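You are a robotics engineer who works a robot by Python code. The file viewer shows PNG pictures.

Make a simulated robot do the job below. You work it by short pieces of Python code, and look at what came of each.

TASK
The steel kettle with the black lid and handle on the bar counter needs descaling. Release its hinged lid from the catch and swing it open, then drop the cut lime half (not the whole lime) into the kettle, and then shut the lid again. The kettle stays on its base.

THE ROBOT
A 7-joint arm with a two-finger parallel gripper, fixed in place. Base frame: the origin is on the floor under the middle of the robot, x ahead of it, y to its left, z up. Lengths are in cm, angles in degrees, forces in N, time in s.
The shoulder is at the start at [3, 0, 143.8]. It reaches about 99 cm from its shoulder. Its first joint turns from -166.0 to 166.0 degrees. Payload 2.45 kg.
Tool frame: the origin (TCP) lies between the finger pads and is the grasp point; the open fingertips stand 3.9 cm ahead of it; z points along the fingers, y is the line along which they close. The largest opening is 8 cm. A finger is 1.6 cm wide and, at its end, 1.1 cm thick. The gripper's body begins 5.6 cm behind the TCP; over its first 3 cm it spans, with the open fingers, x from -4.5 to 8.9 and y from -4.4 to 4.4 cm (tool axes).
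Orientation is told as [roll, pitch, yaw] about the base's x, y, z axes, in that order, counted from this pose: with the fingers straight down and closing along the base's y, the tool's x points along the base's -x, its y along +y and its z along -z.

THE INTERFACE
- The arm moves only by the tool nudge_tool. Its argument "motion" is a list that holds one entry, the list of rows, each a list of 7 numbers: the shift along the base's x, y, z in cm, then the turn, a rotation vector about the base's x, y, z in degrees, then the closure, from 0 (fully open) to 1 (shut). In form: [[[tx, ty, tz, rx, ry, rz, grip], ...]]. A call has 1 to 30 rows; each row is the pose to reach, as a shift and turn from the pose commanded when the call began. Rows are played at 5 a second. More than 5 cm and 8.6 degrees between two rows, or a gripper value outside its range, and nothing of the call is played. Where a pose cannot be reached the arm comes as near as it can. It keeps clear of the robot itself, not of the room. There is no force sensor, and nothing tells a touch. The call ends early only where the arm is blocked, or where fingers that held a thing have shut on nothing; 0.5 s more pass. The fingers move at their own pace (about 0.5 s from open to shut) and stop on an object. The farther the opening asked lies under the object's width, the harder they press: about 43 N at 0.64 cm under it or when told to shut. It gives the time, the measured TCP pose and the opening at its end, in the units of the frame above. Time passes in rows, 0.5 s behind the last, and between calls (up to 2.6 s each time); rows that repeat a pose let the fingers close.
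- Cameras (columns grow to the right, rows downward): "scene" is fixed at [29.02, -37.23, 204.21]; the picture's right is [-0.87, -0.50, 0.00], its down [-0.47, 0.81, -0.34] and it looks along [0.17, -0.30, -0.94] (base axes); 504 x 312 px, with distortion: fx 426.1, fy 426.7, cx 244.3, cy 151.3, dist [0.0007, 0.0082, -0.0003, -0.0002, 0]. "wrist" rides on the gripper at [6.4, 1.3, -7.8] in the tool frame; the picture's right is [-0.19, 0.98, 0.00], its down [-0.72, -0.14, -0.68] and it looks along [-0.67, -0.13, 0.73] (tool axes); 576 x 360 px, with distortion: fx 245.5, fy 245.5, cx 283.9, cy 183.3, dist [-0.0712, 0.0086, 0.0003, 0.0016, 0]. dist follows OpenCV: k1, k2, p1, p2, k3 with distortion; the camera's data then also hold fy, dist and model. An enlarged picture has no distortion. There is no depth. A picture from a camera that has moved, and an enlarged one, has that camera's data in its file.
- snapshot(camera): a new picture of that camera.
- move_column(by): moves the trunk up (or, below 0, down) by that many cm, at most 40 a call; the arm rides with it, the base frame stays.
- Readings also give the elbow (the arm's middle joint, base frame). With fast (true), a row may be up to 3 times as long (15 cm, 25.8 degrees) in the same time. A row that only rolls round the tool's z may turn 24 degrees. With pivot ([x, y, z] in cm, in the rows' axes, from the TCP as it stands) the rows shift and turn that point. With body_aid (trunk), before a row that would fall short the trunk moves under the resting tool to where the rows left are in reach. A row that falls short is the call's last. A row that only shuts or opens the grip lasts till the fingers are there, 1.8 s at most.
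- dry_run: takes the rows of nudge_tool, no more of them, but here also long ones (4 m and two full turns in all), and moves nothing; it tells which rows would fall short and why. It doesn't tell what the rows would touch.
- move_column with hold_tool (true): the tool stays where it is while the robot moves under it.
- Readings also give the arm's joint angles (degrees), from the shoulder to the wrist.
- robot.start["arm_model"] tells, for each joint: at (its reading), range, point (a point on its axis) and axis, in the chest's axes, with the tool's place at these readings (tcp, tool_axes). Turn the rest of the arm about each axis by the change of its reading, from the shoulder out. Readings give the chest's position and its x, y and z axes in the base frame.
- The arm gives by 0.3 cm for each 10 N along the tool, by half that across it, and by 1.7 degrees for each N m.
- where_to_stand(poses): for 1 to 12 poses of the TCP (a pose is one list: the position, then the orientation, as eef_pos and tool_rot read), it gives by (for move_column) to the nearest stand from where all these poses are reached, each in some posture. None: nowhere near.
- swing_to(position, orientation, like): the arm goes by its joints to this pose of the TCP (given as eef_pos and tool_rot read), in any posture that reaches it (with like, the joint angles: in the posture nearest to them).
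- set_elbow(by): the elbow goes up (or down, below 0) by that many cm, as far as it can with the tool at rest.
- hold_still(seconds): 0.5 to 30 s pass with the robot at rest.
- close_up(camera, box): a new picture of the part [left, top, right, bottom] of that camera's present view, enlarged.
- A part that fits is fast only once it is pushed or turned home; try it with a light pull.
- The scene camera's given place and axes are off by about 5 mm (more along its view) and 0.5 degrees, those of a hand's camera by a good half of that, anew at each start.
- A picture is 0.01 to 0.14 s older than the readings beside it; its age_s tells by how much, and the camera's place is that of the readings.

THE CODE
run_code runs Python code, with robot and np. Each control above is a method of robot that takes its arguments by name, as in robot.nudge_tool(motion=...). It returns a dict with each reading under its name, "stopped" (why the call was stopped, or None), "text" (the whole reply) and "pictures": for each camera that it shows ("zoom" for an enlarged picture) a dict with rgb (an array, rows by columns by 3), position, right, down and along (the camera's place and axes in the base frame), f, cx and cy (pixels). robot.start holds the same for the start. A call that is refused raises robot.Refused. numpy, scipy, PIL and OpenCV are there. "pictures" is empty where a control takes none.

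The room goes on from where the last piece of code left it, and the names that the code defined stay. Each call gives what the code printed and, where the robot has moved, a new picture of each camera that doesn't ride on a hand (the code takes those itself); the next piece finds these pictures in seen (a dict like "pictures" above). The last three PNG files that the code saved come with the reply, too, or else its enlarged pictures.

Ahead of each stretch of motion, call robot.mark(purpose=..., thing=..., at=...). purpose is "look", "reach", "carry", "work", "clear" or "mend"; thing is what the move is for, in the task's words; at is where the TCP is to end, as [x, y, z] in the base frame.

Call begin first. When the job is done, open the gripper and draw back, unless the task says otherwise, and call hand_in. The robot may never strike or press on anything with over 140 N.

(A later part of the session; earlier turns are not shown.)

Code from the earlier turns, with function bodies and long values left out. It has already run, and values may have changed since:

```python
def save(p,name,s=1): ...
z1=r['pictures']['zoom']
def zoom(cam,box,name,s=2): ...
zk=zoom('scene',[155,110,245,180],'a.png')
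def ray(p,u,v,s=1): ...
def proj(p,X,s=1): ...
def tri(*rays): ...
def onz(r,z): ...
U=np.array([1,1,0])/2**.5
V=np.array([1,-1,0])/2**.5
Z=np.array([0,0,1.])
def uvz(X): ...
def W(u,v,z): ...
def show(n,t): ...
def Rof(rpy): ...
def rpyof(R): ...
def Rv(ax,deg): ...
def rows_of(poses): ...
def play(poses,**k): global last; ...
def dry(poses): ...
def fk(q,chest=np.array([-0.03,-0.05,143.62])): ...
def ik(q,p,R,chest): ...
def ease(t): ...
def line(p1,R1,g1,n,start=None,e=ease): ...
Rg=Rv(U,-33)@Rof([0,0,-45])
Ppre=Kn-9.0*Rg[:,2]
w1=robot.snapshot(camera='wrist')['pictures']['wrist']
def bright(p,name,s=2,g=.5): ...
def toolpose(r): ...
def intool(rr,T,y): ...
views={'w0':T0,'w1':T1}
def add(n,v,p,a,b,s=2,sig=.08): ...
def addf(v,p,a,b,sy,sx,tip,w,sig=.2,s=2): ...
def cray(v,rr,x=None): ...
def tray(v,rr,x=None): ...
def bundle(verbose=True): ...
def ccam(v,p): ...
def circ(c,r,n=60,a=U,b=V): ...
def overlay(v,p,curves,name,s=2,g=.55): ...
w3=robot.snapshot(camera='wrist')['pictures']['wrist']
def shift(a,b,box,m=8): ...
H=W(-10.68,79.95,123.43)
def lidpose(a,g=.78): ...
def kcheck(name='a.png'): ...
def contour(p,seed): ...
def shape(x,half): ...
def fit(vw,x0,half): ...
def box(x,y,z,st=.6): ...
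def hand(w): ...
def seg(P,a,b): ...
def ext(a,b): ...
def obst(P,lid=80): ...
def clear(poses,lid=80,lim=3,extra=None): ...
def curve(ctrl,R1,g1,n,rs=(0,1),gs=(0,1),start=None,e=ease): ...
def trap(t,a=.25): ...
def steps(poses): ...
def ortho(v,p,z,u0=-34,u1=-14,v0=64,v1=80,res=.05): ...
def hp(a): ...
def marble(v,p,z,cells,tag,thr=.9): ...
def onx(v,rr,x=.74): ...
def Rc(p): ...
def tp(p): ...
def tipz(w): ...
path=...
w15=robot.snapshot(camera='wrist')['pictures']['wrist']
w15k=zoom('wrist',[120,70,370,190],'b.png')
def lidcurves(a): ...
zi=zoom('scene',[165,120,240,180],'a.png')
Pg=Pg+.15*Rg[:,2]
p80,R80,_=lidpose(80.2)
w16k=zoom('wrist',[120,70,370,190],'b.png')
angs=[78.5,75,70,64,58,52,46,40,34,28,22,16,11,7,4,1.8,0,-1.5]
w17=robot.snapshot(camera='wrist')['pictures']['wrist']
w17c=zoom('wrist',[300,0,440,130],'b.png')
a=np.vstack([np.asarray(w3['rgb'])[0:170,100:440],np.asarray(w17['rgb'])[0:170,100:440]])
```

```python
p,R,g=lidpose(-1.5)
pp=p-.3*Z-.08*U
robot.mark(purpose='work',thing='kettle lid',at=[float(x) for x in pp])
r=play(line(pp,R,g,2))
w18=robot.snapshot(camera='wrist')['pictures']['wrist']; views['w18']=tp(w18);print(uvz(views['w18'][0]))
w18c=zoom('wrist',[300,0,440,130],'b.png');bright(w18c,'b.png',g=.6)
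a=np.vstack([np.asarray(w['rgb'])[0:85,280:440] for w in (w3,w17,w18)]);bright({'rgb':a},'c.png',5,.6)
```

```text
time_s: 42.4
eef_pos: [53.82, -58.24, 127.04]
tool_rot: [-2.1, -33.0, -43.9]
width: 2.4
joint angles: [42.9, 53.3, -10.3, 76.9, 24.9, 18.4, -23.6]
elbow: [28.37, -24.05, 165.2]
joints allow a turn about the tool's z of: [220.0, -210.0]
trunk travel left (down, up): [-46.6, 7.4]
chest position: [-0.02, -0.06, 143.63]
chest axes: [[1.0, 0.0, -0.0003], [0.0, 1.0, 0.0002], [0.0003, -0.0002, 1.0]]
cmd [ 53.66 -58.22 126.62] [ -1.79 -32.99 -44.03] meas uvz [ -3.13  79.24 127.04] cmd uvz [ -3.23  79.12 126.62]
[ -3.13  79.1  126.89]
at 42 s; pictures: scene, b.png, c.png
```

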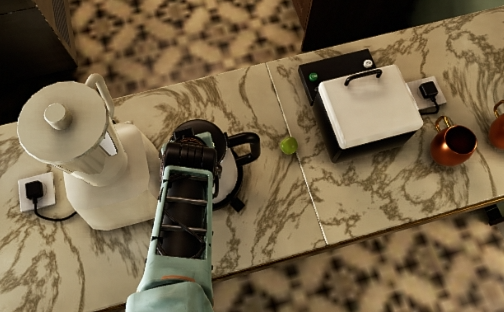

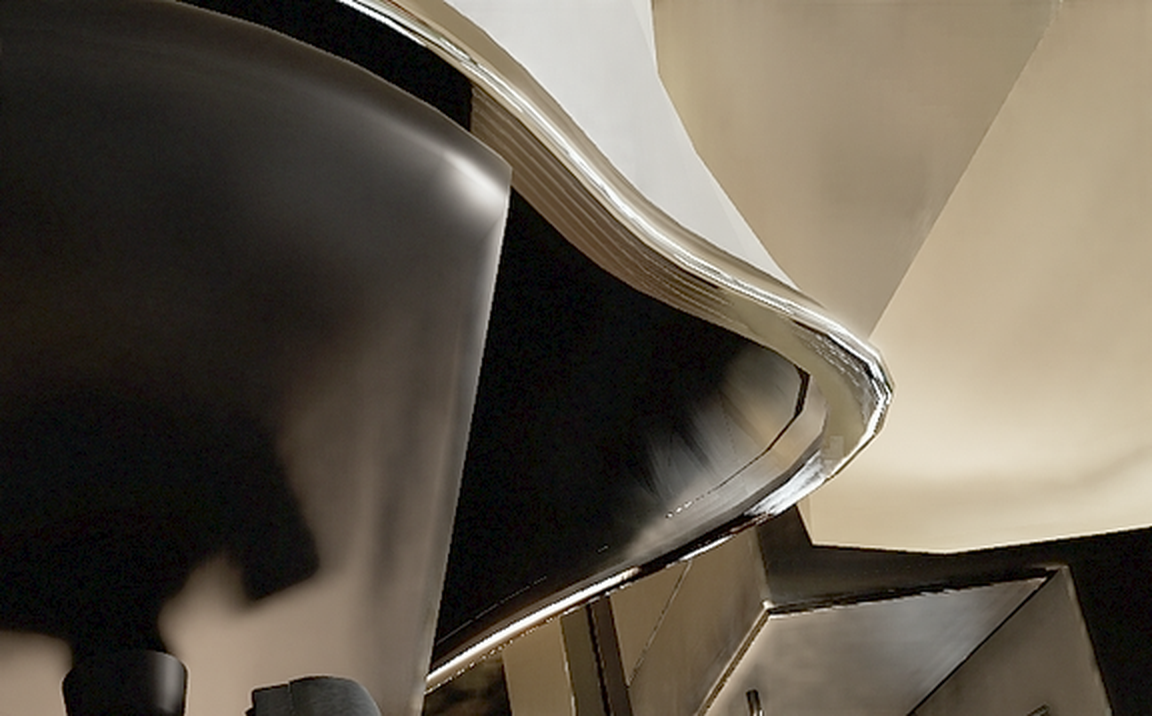

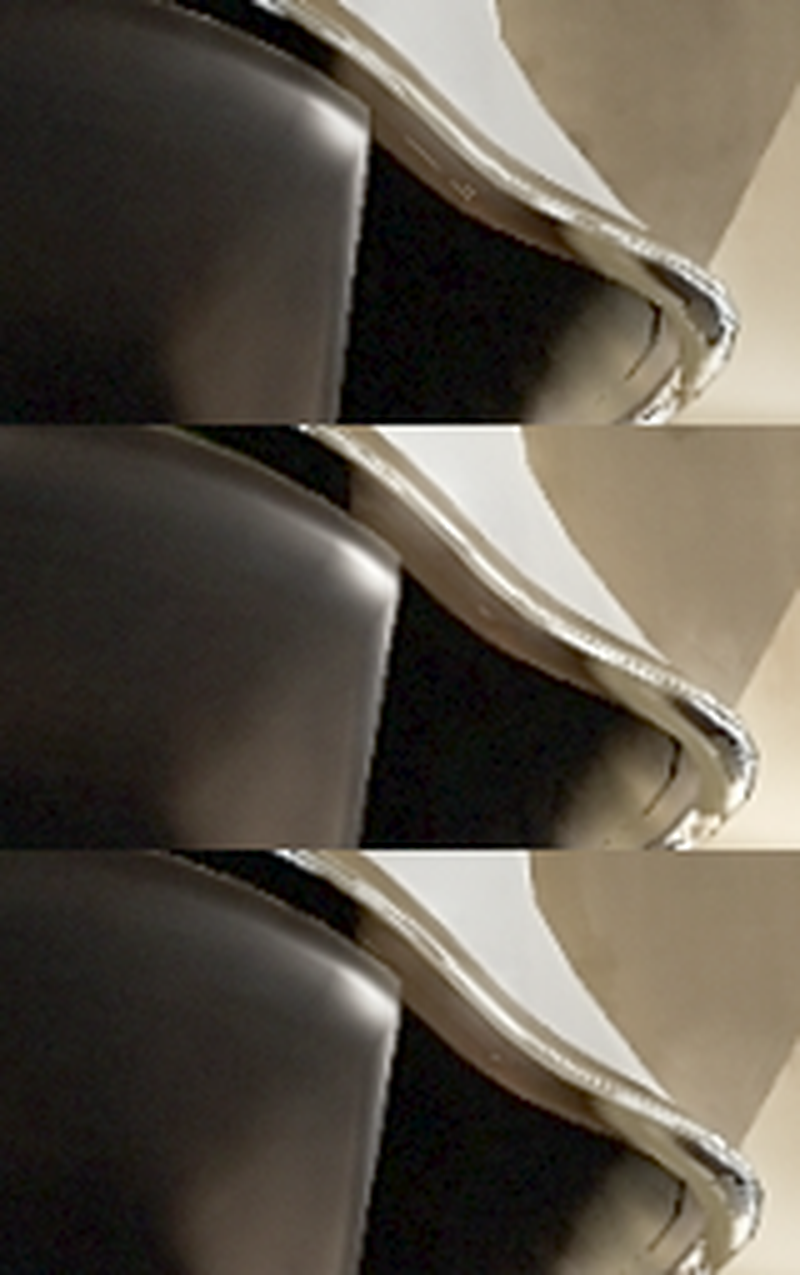

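```python
pp=pp-.3*Z
robot.mark(purpose='work',thing='kettle lid',at=[float(x) for x in pp])
r=play(line(pp,R,g,2))
w19=robot.snapshot(camera='wrist')['pictures']['wrist']; views['w19']=tp(w19);print(uvz(views['w19'][0]))
w19c=zoom('wrist',[300,0,440,130],'b.png');bright(w19c,'b.png',g=.6)
a=np.vstack([np.asarray(w['rgb'])[0:85,280:440] for w in (w3,w18,w19)]);bright({'rgb':a},'c.png',5,.6)
```

```text
time_s: 43.1
eef_pos: [53.88, -58.16, 126.89]
tool_rot: [-2.4, -33.1, -43.8]
width: 2.4
joint angles: [42.7, 53.5, -10.4, 77.0, 24.9, 17.9, -23.6]
elbow: [28.27, -24.18, 164.75]
joints allow a turn about the tool's z of: [220.0, -210.0]
trunk travel left (down, up): [-46.6, 7.4]
chest position: [-0.04, -0.03, 143.63]
chest axes: [[1.0, 0.0, -0.0001], [0.0, 1.0, 0.0], [0.0001, 0.0, 1.0]]
cmd [ 53.66 -58.22 126.32] [ -1.79 -32.99 -44.03] meas uvz [ -3.03  79.22 126.89] cmd uvz [ -3.23  79.12 126.32]
[ -3.06  79.16 126.78]
at 43 s; pictures: scene, b.png, c.png
```

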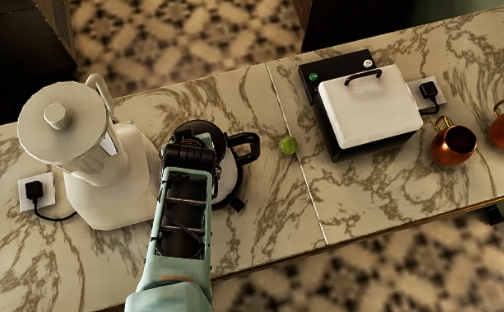

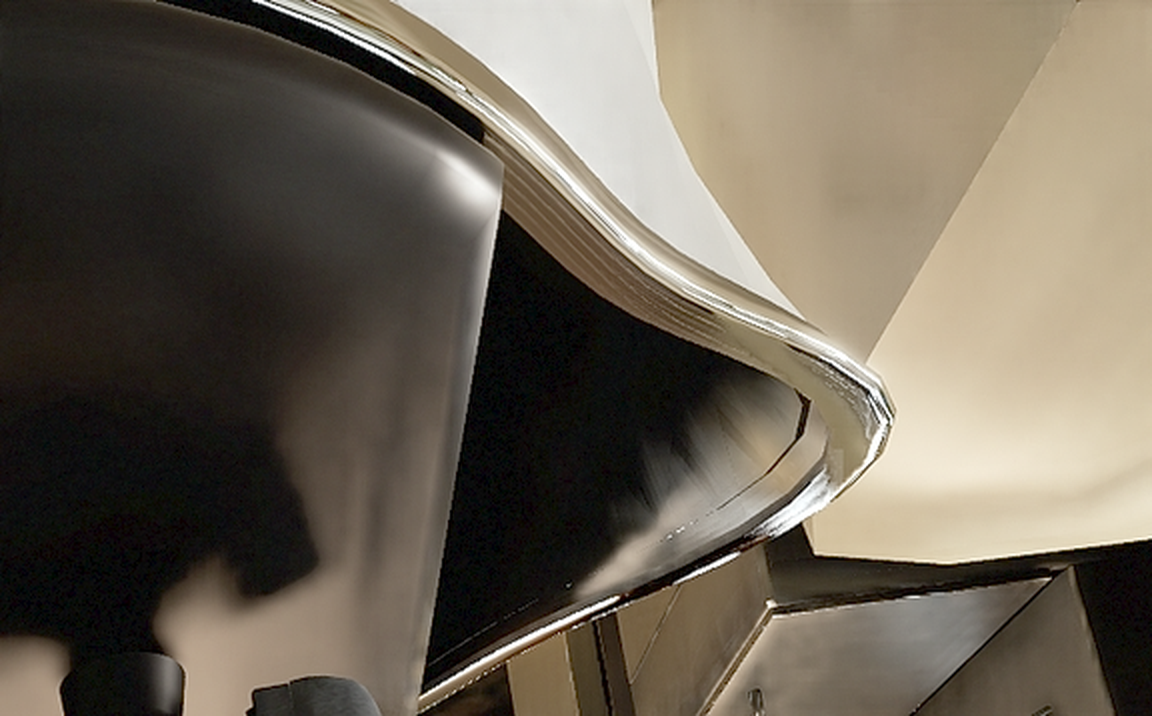

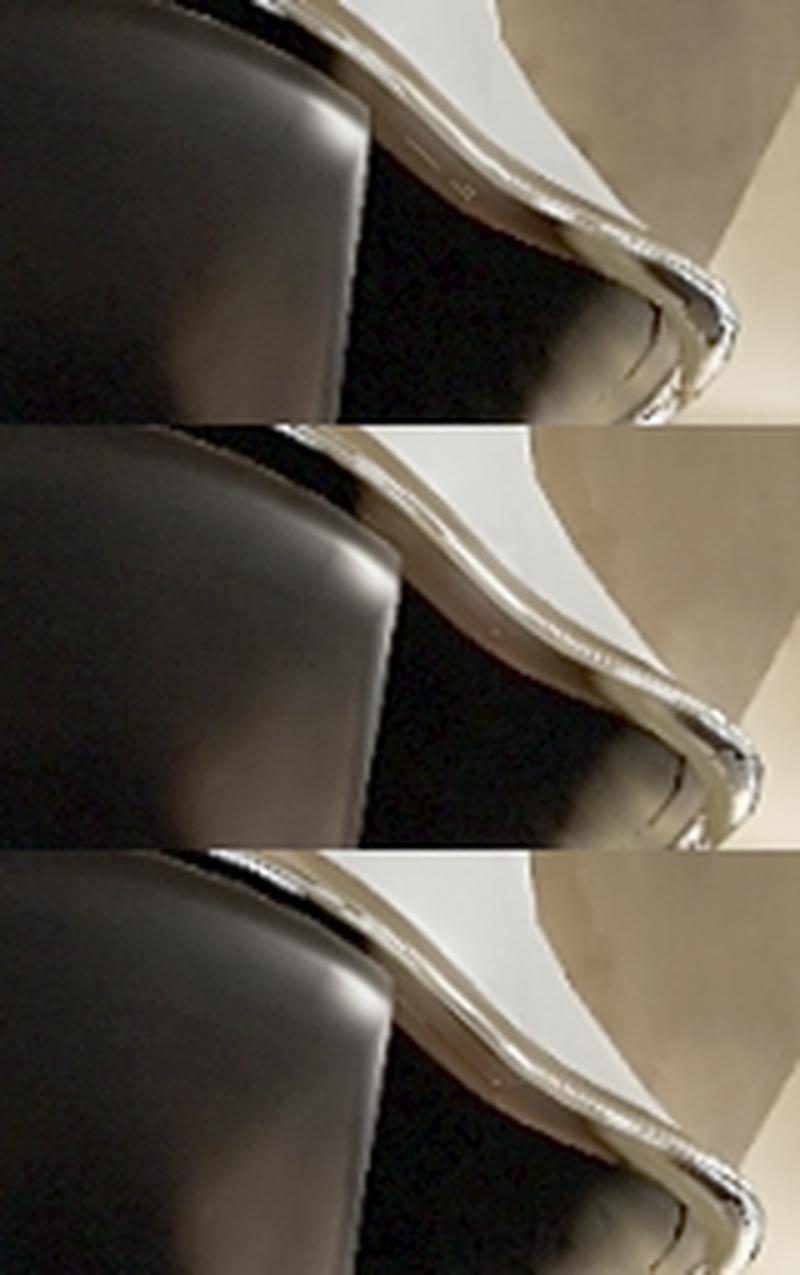

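```python
p1=pp+.35*Z
robot.mark(purpose='clear',thing='kettle lid',at=[float(x) for x in Ppre])
r=play([(p1,R,g),(p1,R,.6)]+curve([Ppre],Rg,.3,5,gs=(.3,1),start=(p1,R,.6)))
w20=robot.snapshot(camera='wrist')['pictures']['wrist']; views['w20']=tp(w20);print(uvz(views['w20'][0]))
a=np.vstack([np.asarray(w['rgb'])[0:120,170:400] for w in (w1,w20)]);bright({'rgb':a},'c.png',5,.6)
w20k=zoom('wrist',[170,0,390,120],'b.png');overlay('w20',w20k,lidcurves(0),'b.png')
```

```text
time_s: 45.2
eef_pos: [49.96, -54.79, 133.74]
tool_rot: [-0.2, -32.9, -45.1]
width: 5.59
joint angles: [44.1, 41.5, -8.9, 88.2, 24.6, 19.2, -25.0]
elbow: [24.11, -21.19, 171.56]
joints allow a turn about the tool's z of: [230.0, -210.0]
trunk travel left (down, up): [-46.6, 7.4]
chest position: [-0.02, -0.04, 143.62]
chest axes: [[1.0, 0.0, -0.0003], [0.0, 1.0, 0.0], [0.0003, 0.0, 1.0]]
cmd [ 49.83 -54.82 133.75] [ -0. -33. -45.] meas uvz [ -3.42  74.07 133.74] cmd uvz [ -3.53  74.   133.75]
[ -3.42  74.03 133.77]
at 45 s; pictures: scene, c.png, b.png
```

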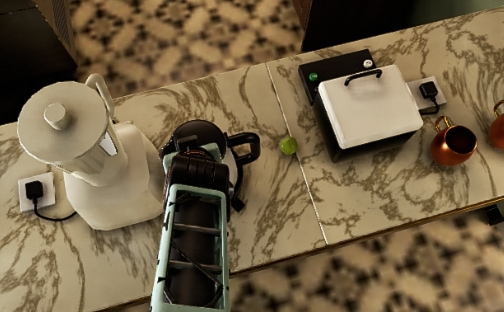

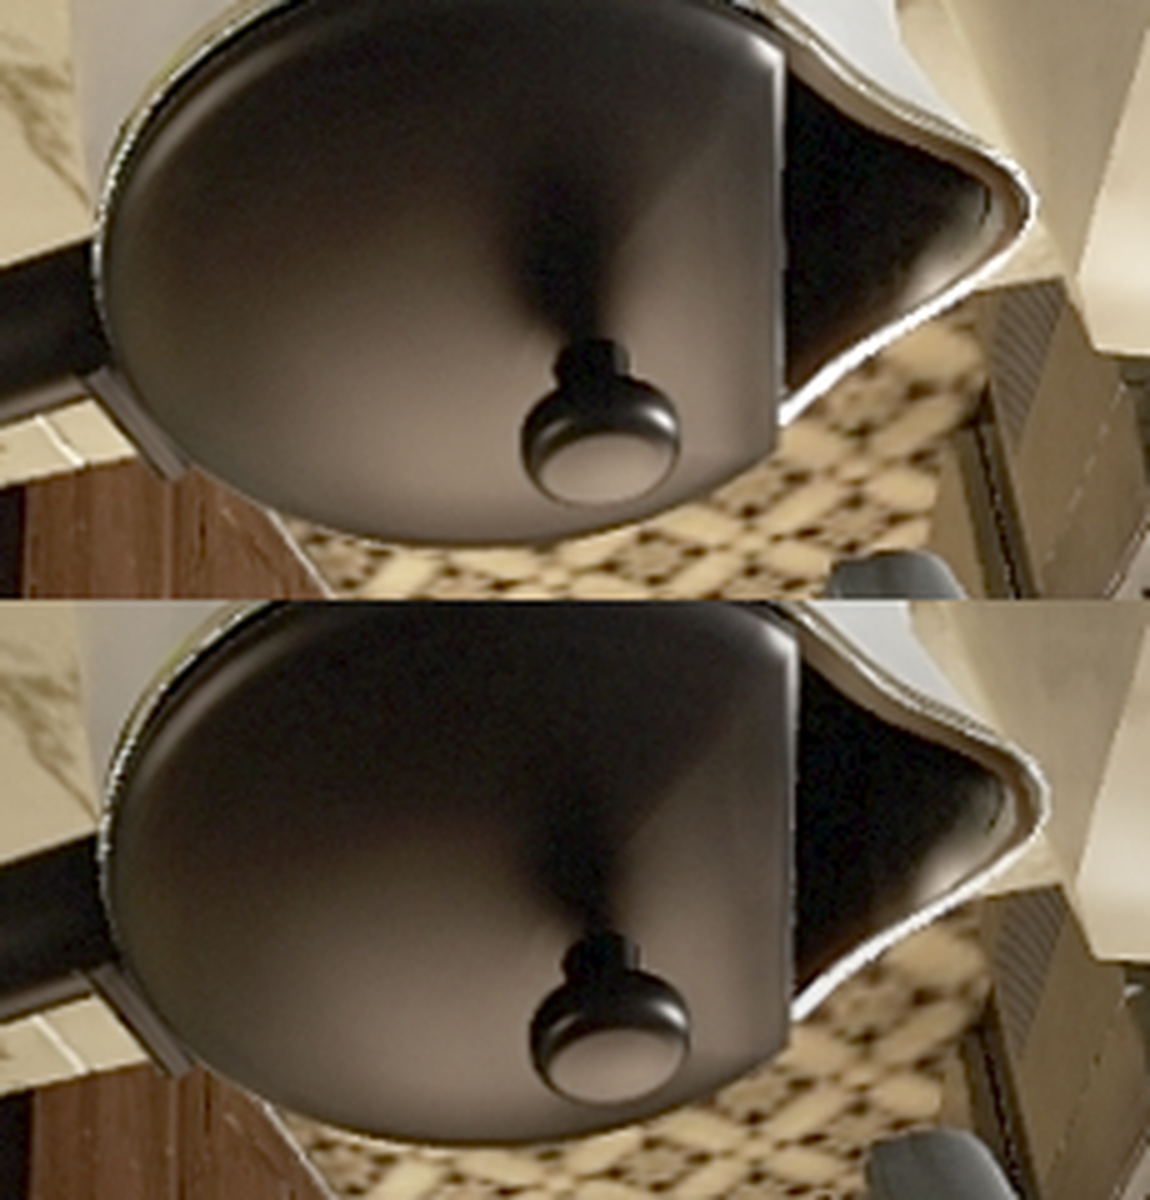

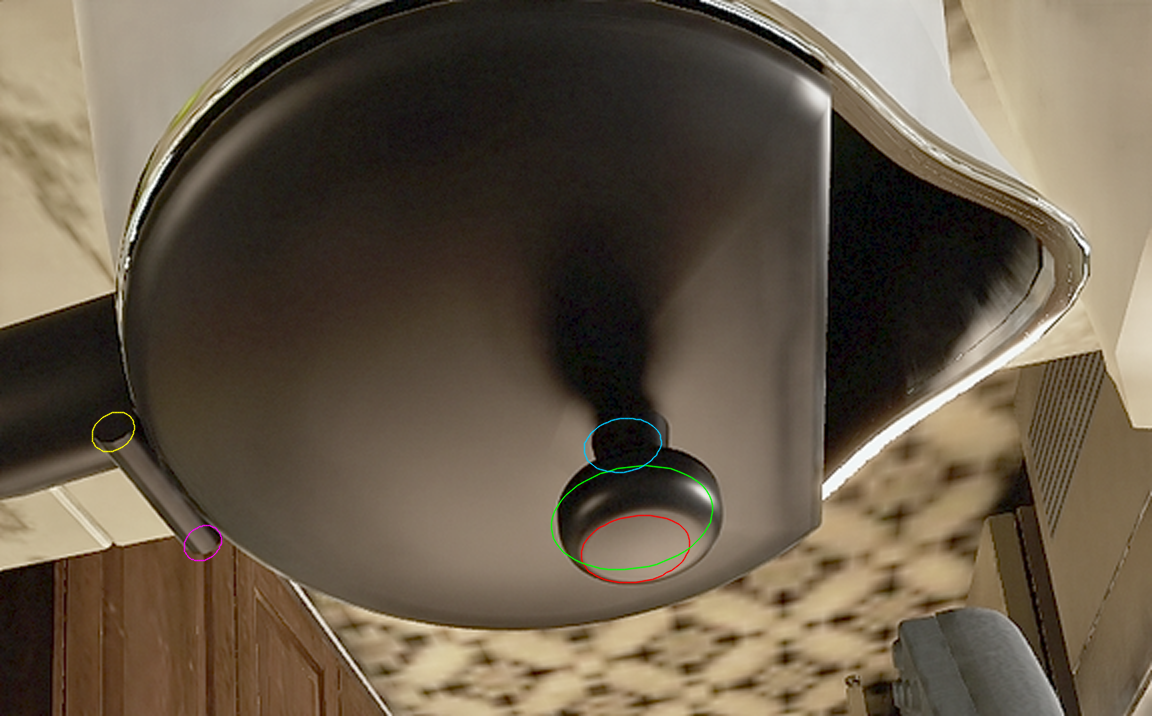

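```python
Pe=W(-6,60,142)
robot.mark(purpose='clear',thing='kettle',at=[float(x) for x in Pe])
r=play(line(Pe,Rv(U,-20)@Rof([0,0,-45]),0,7))
zk2=zoom('scene',[155,110,245,180],'b.png')
print('knob',shift(zk,zk2,(178,112,242,175),12),'spout',shift(zk,zk2,(62,170,110,230),12),'hinge',shift(zk,zk2,(355,85,395,160),12))
z=kcheck();print('lever',shift(z1,z,(250,230,295,270)),'whole lime',shift(z1,z,(365,80,420,140)))
s1=robot.snapshot(camera='scene')['pictures']['scene'];save(s1,'c.png',3)
```

```text
time_s: 47.2
eef_pos: [38.08, -46.65, 142.16]
tool_rot: [-0.1, -20.2, -44.9]
width: 7.95
joint angles: [41.2, 22.4, -16.1, 104.3, 16.5, 35.3, -22.0]
elbow: [16.49, -13.49, 179.59]
joints allow a turn about the tool's z of: [230.0, -210.0]
trunk travel left (down, up): [-46.6, 7.4]
chest position: [-0.02, -0.07, 143.62]
chest axes: [[1.0, 0.0, -0.0003], [0.0, 1.0, 0.0002], [0.0003, -0.0002, 1.0]]
cmd [ 38.18 -46.67 142.  ] [  0. -20. -45.] meas uvz [ -6.06  59.91 142.16] cmd uvz [ -6.  60. 142.]
knob (-4.25, 5.75, 0.99) spout (-4.25, 5.5, 0.9) hinge (-3.5, 6.0, 0.98)
spout (-2.25, 3.0, 0.88) gauge (-2.25, 3.0, 0.88) base rim (0.5, 3.75, 0.96)
lever (-7.0, -8.0, 0.49) whole lime (0.0, 0.0, 0.99)
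at 47 s; pictures: scene, b.png, a.png, c.png
```

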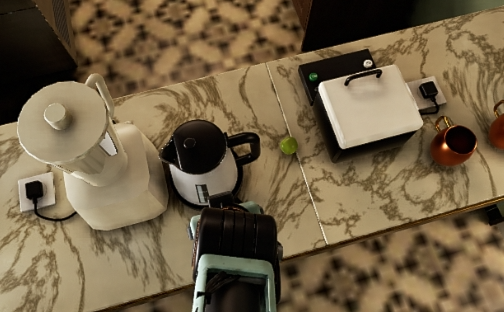

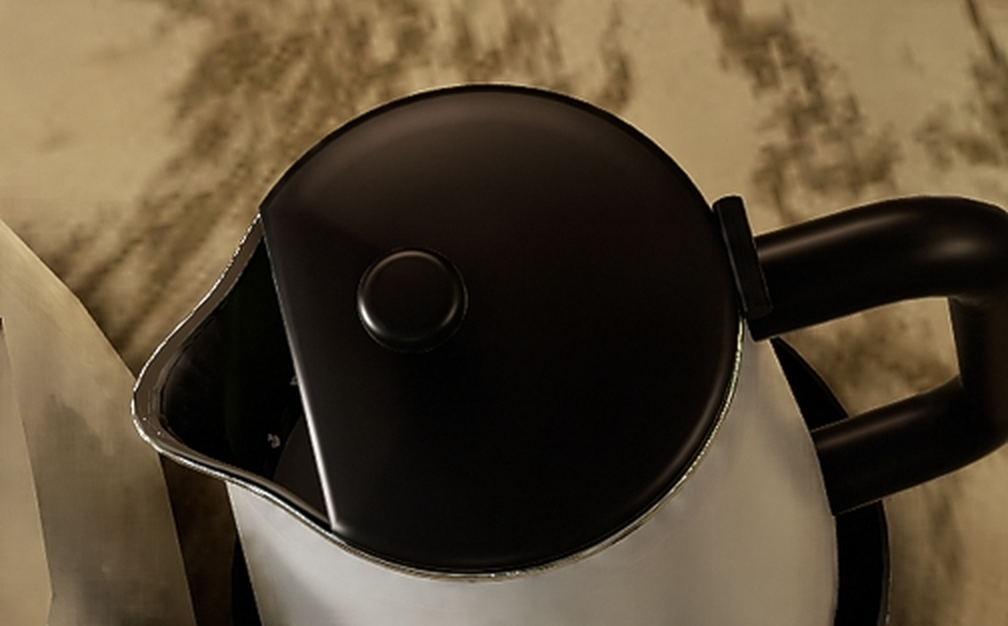

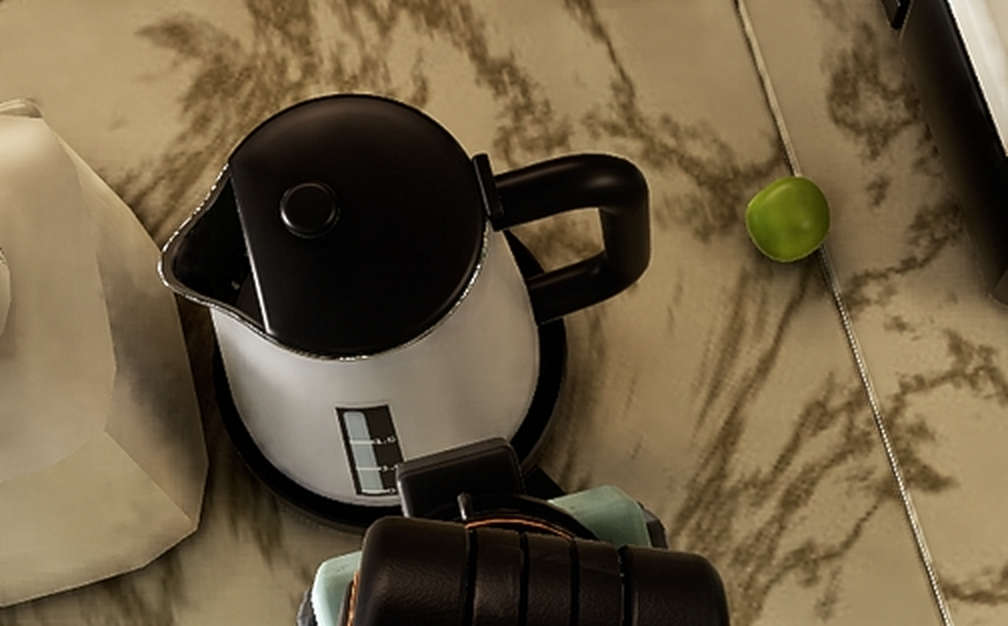

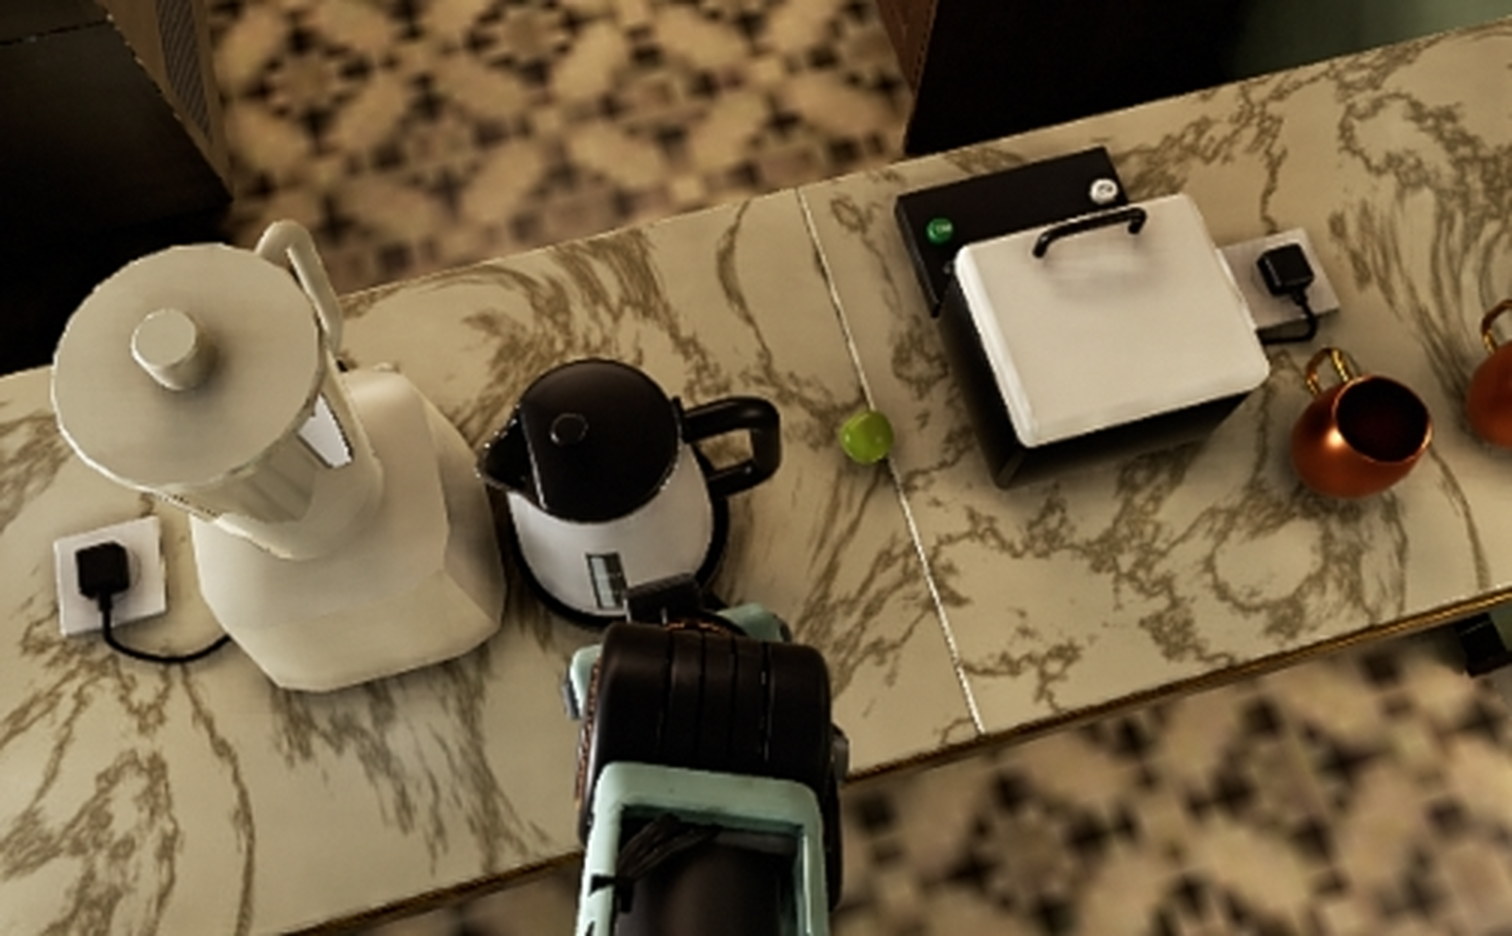

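Request:
hand_in()

```text
Handed in.
```

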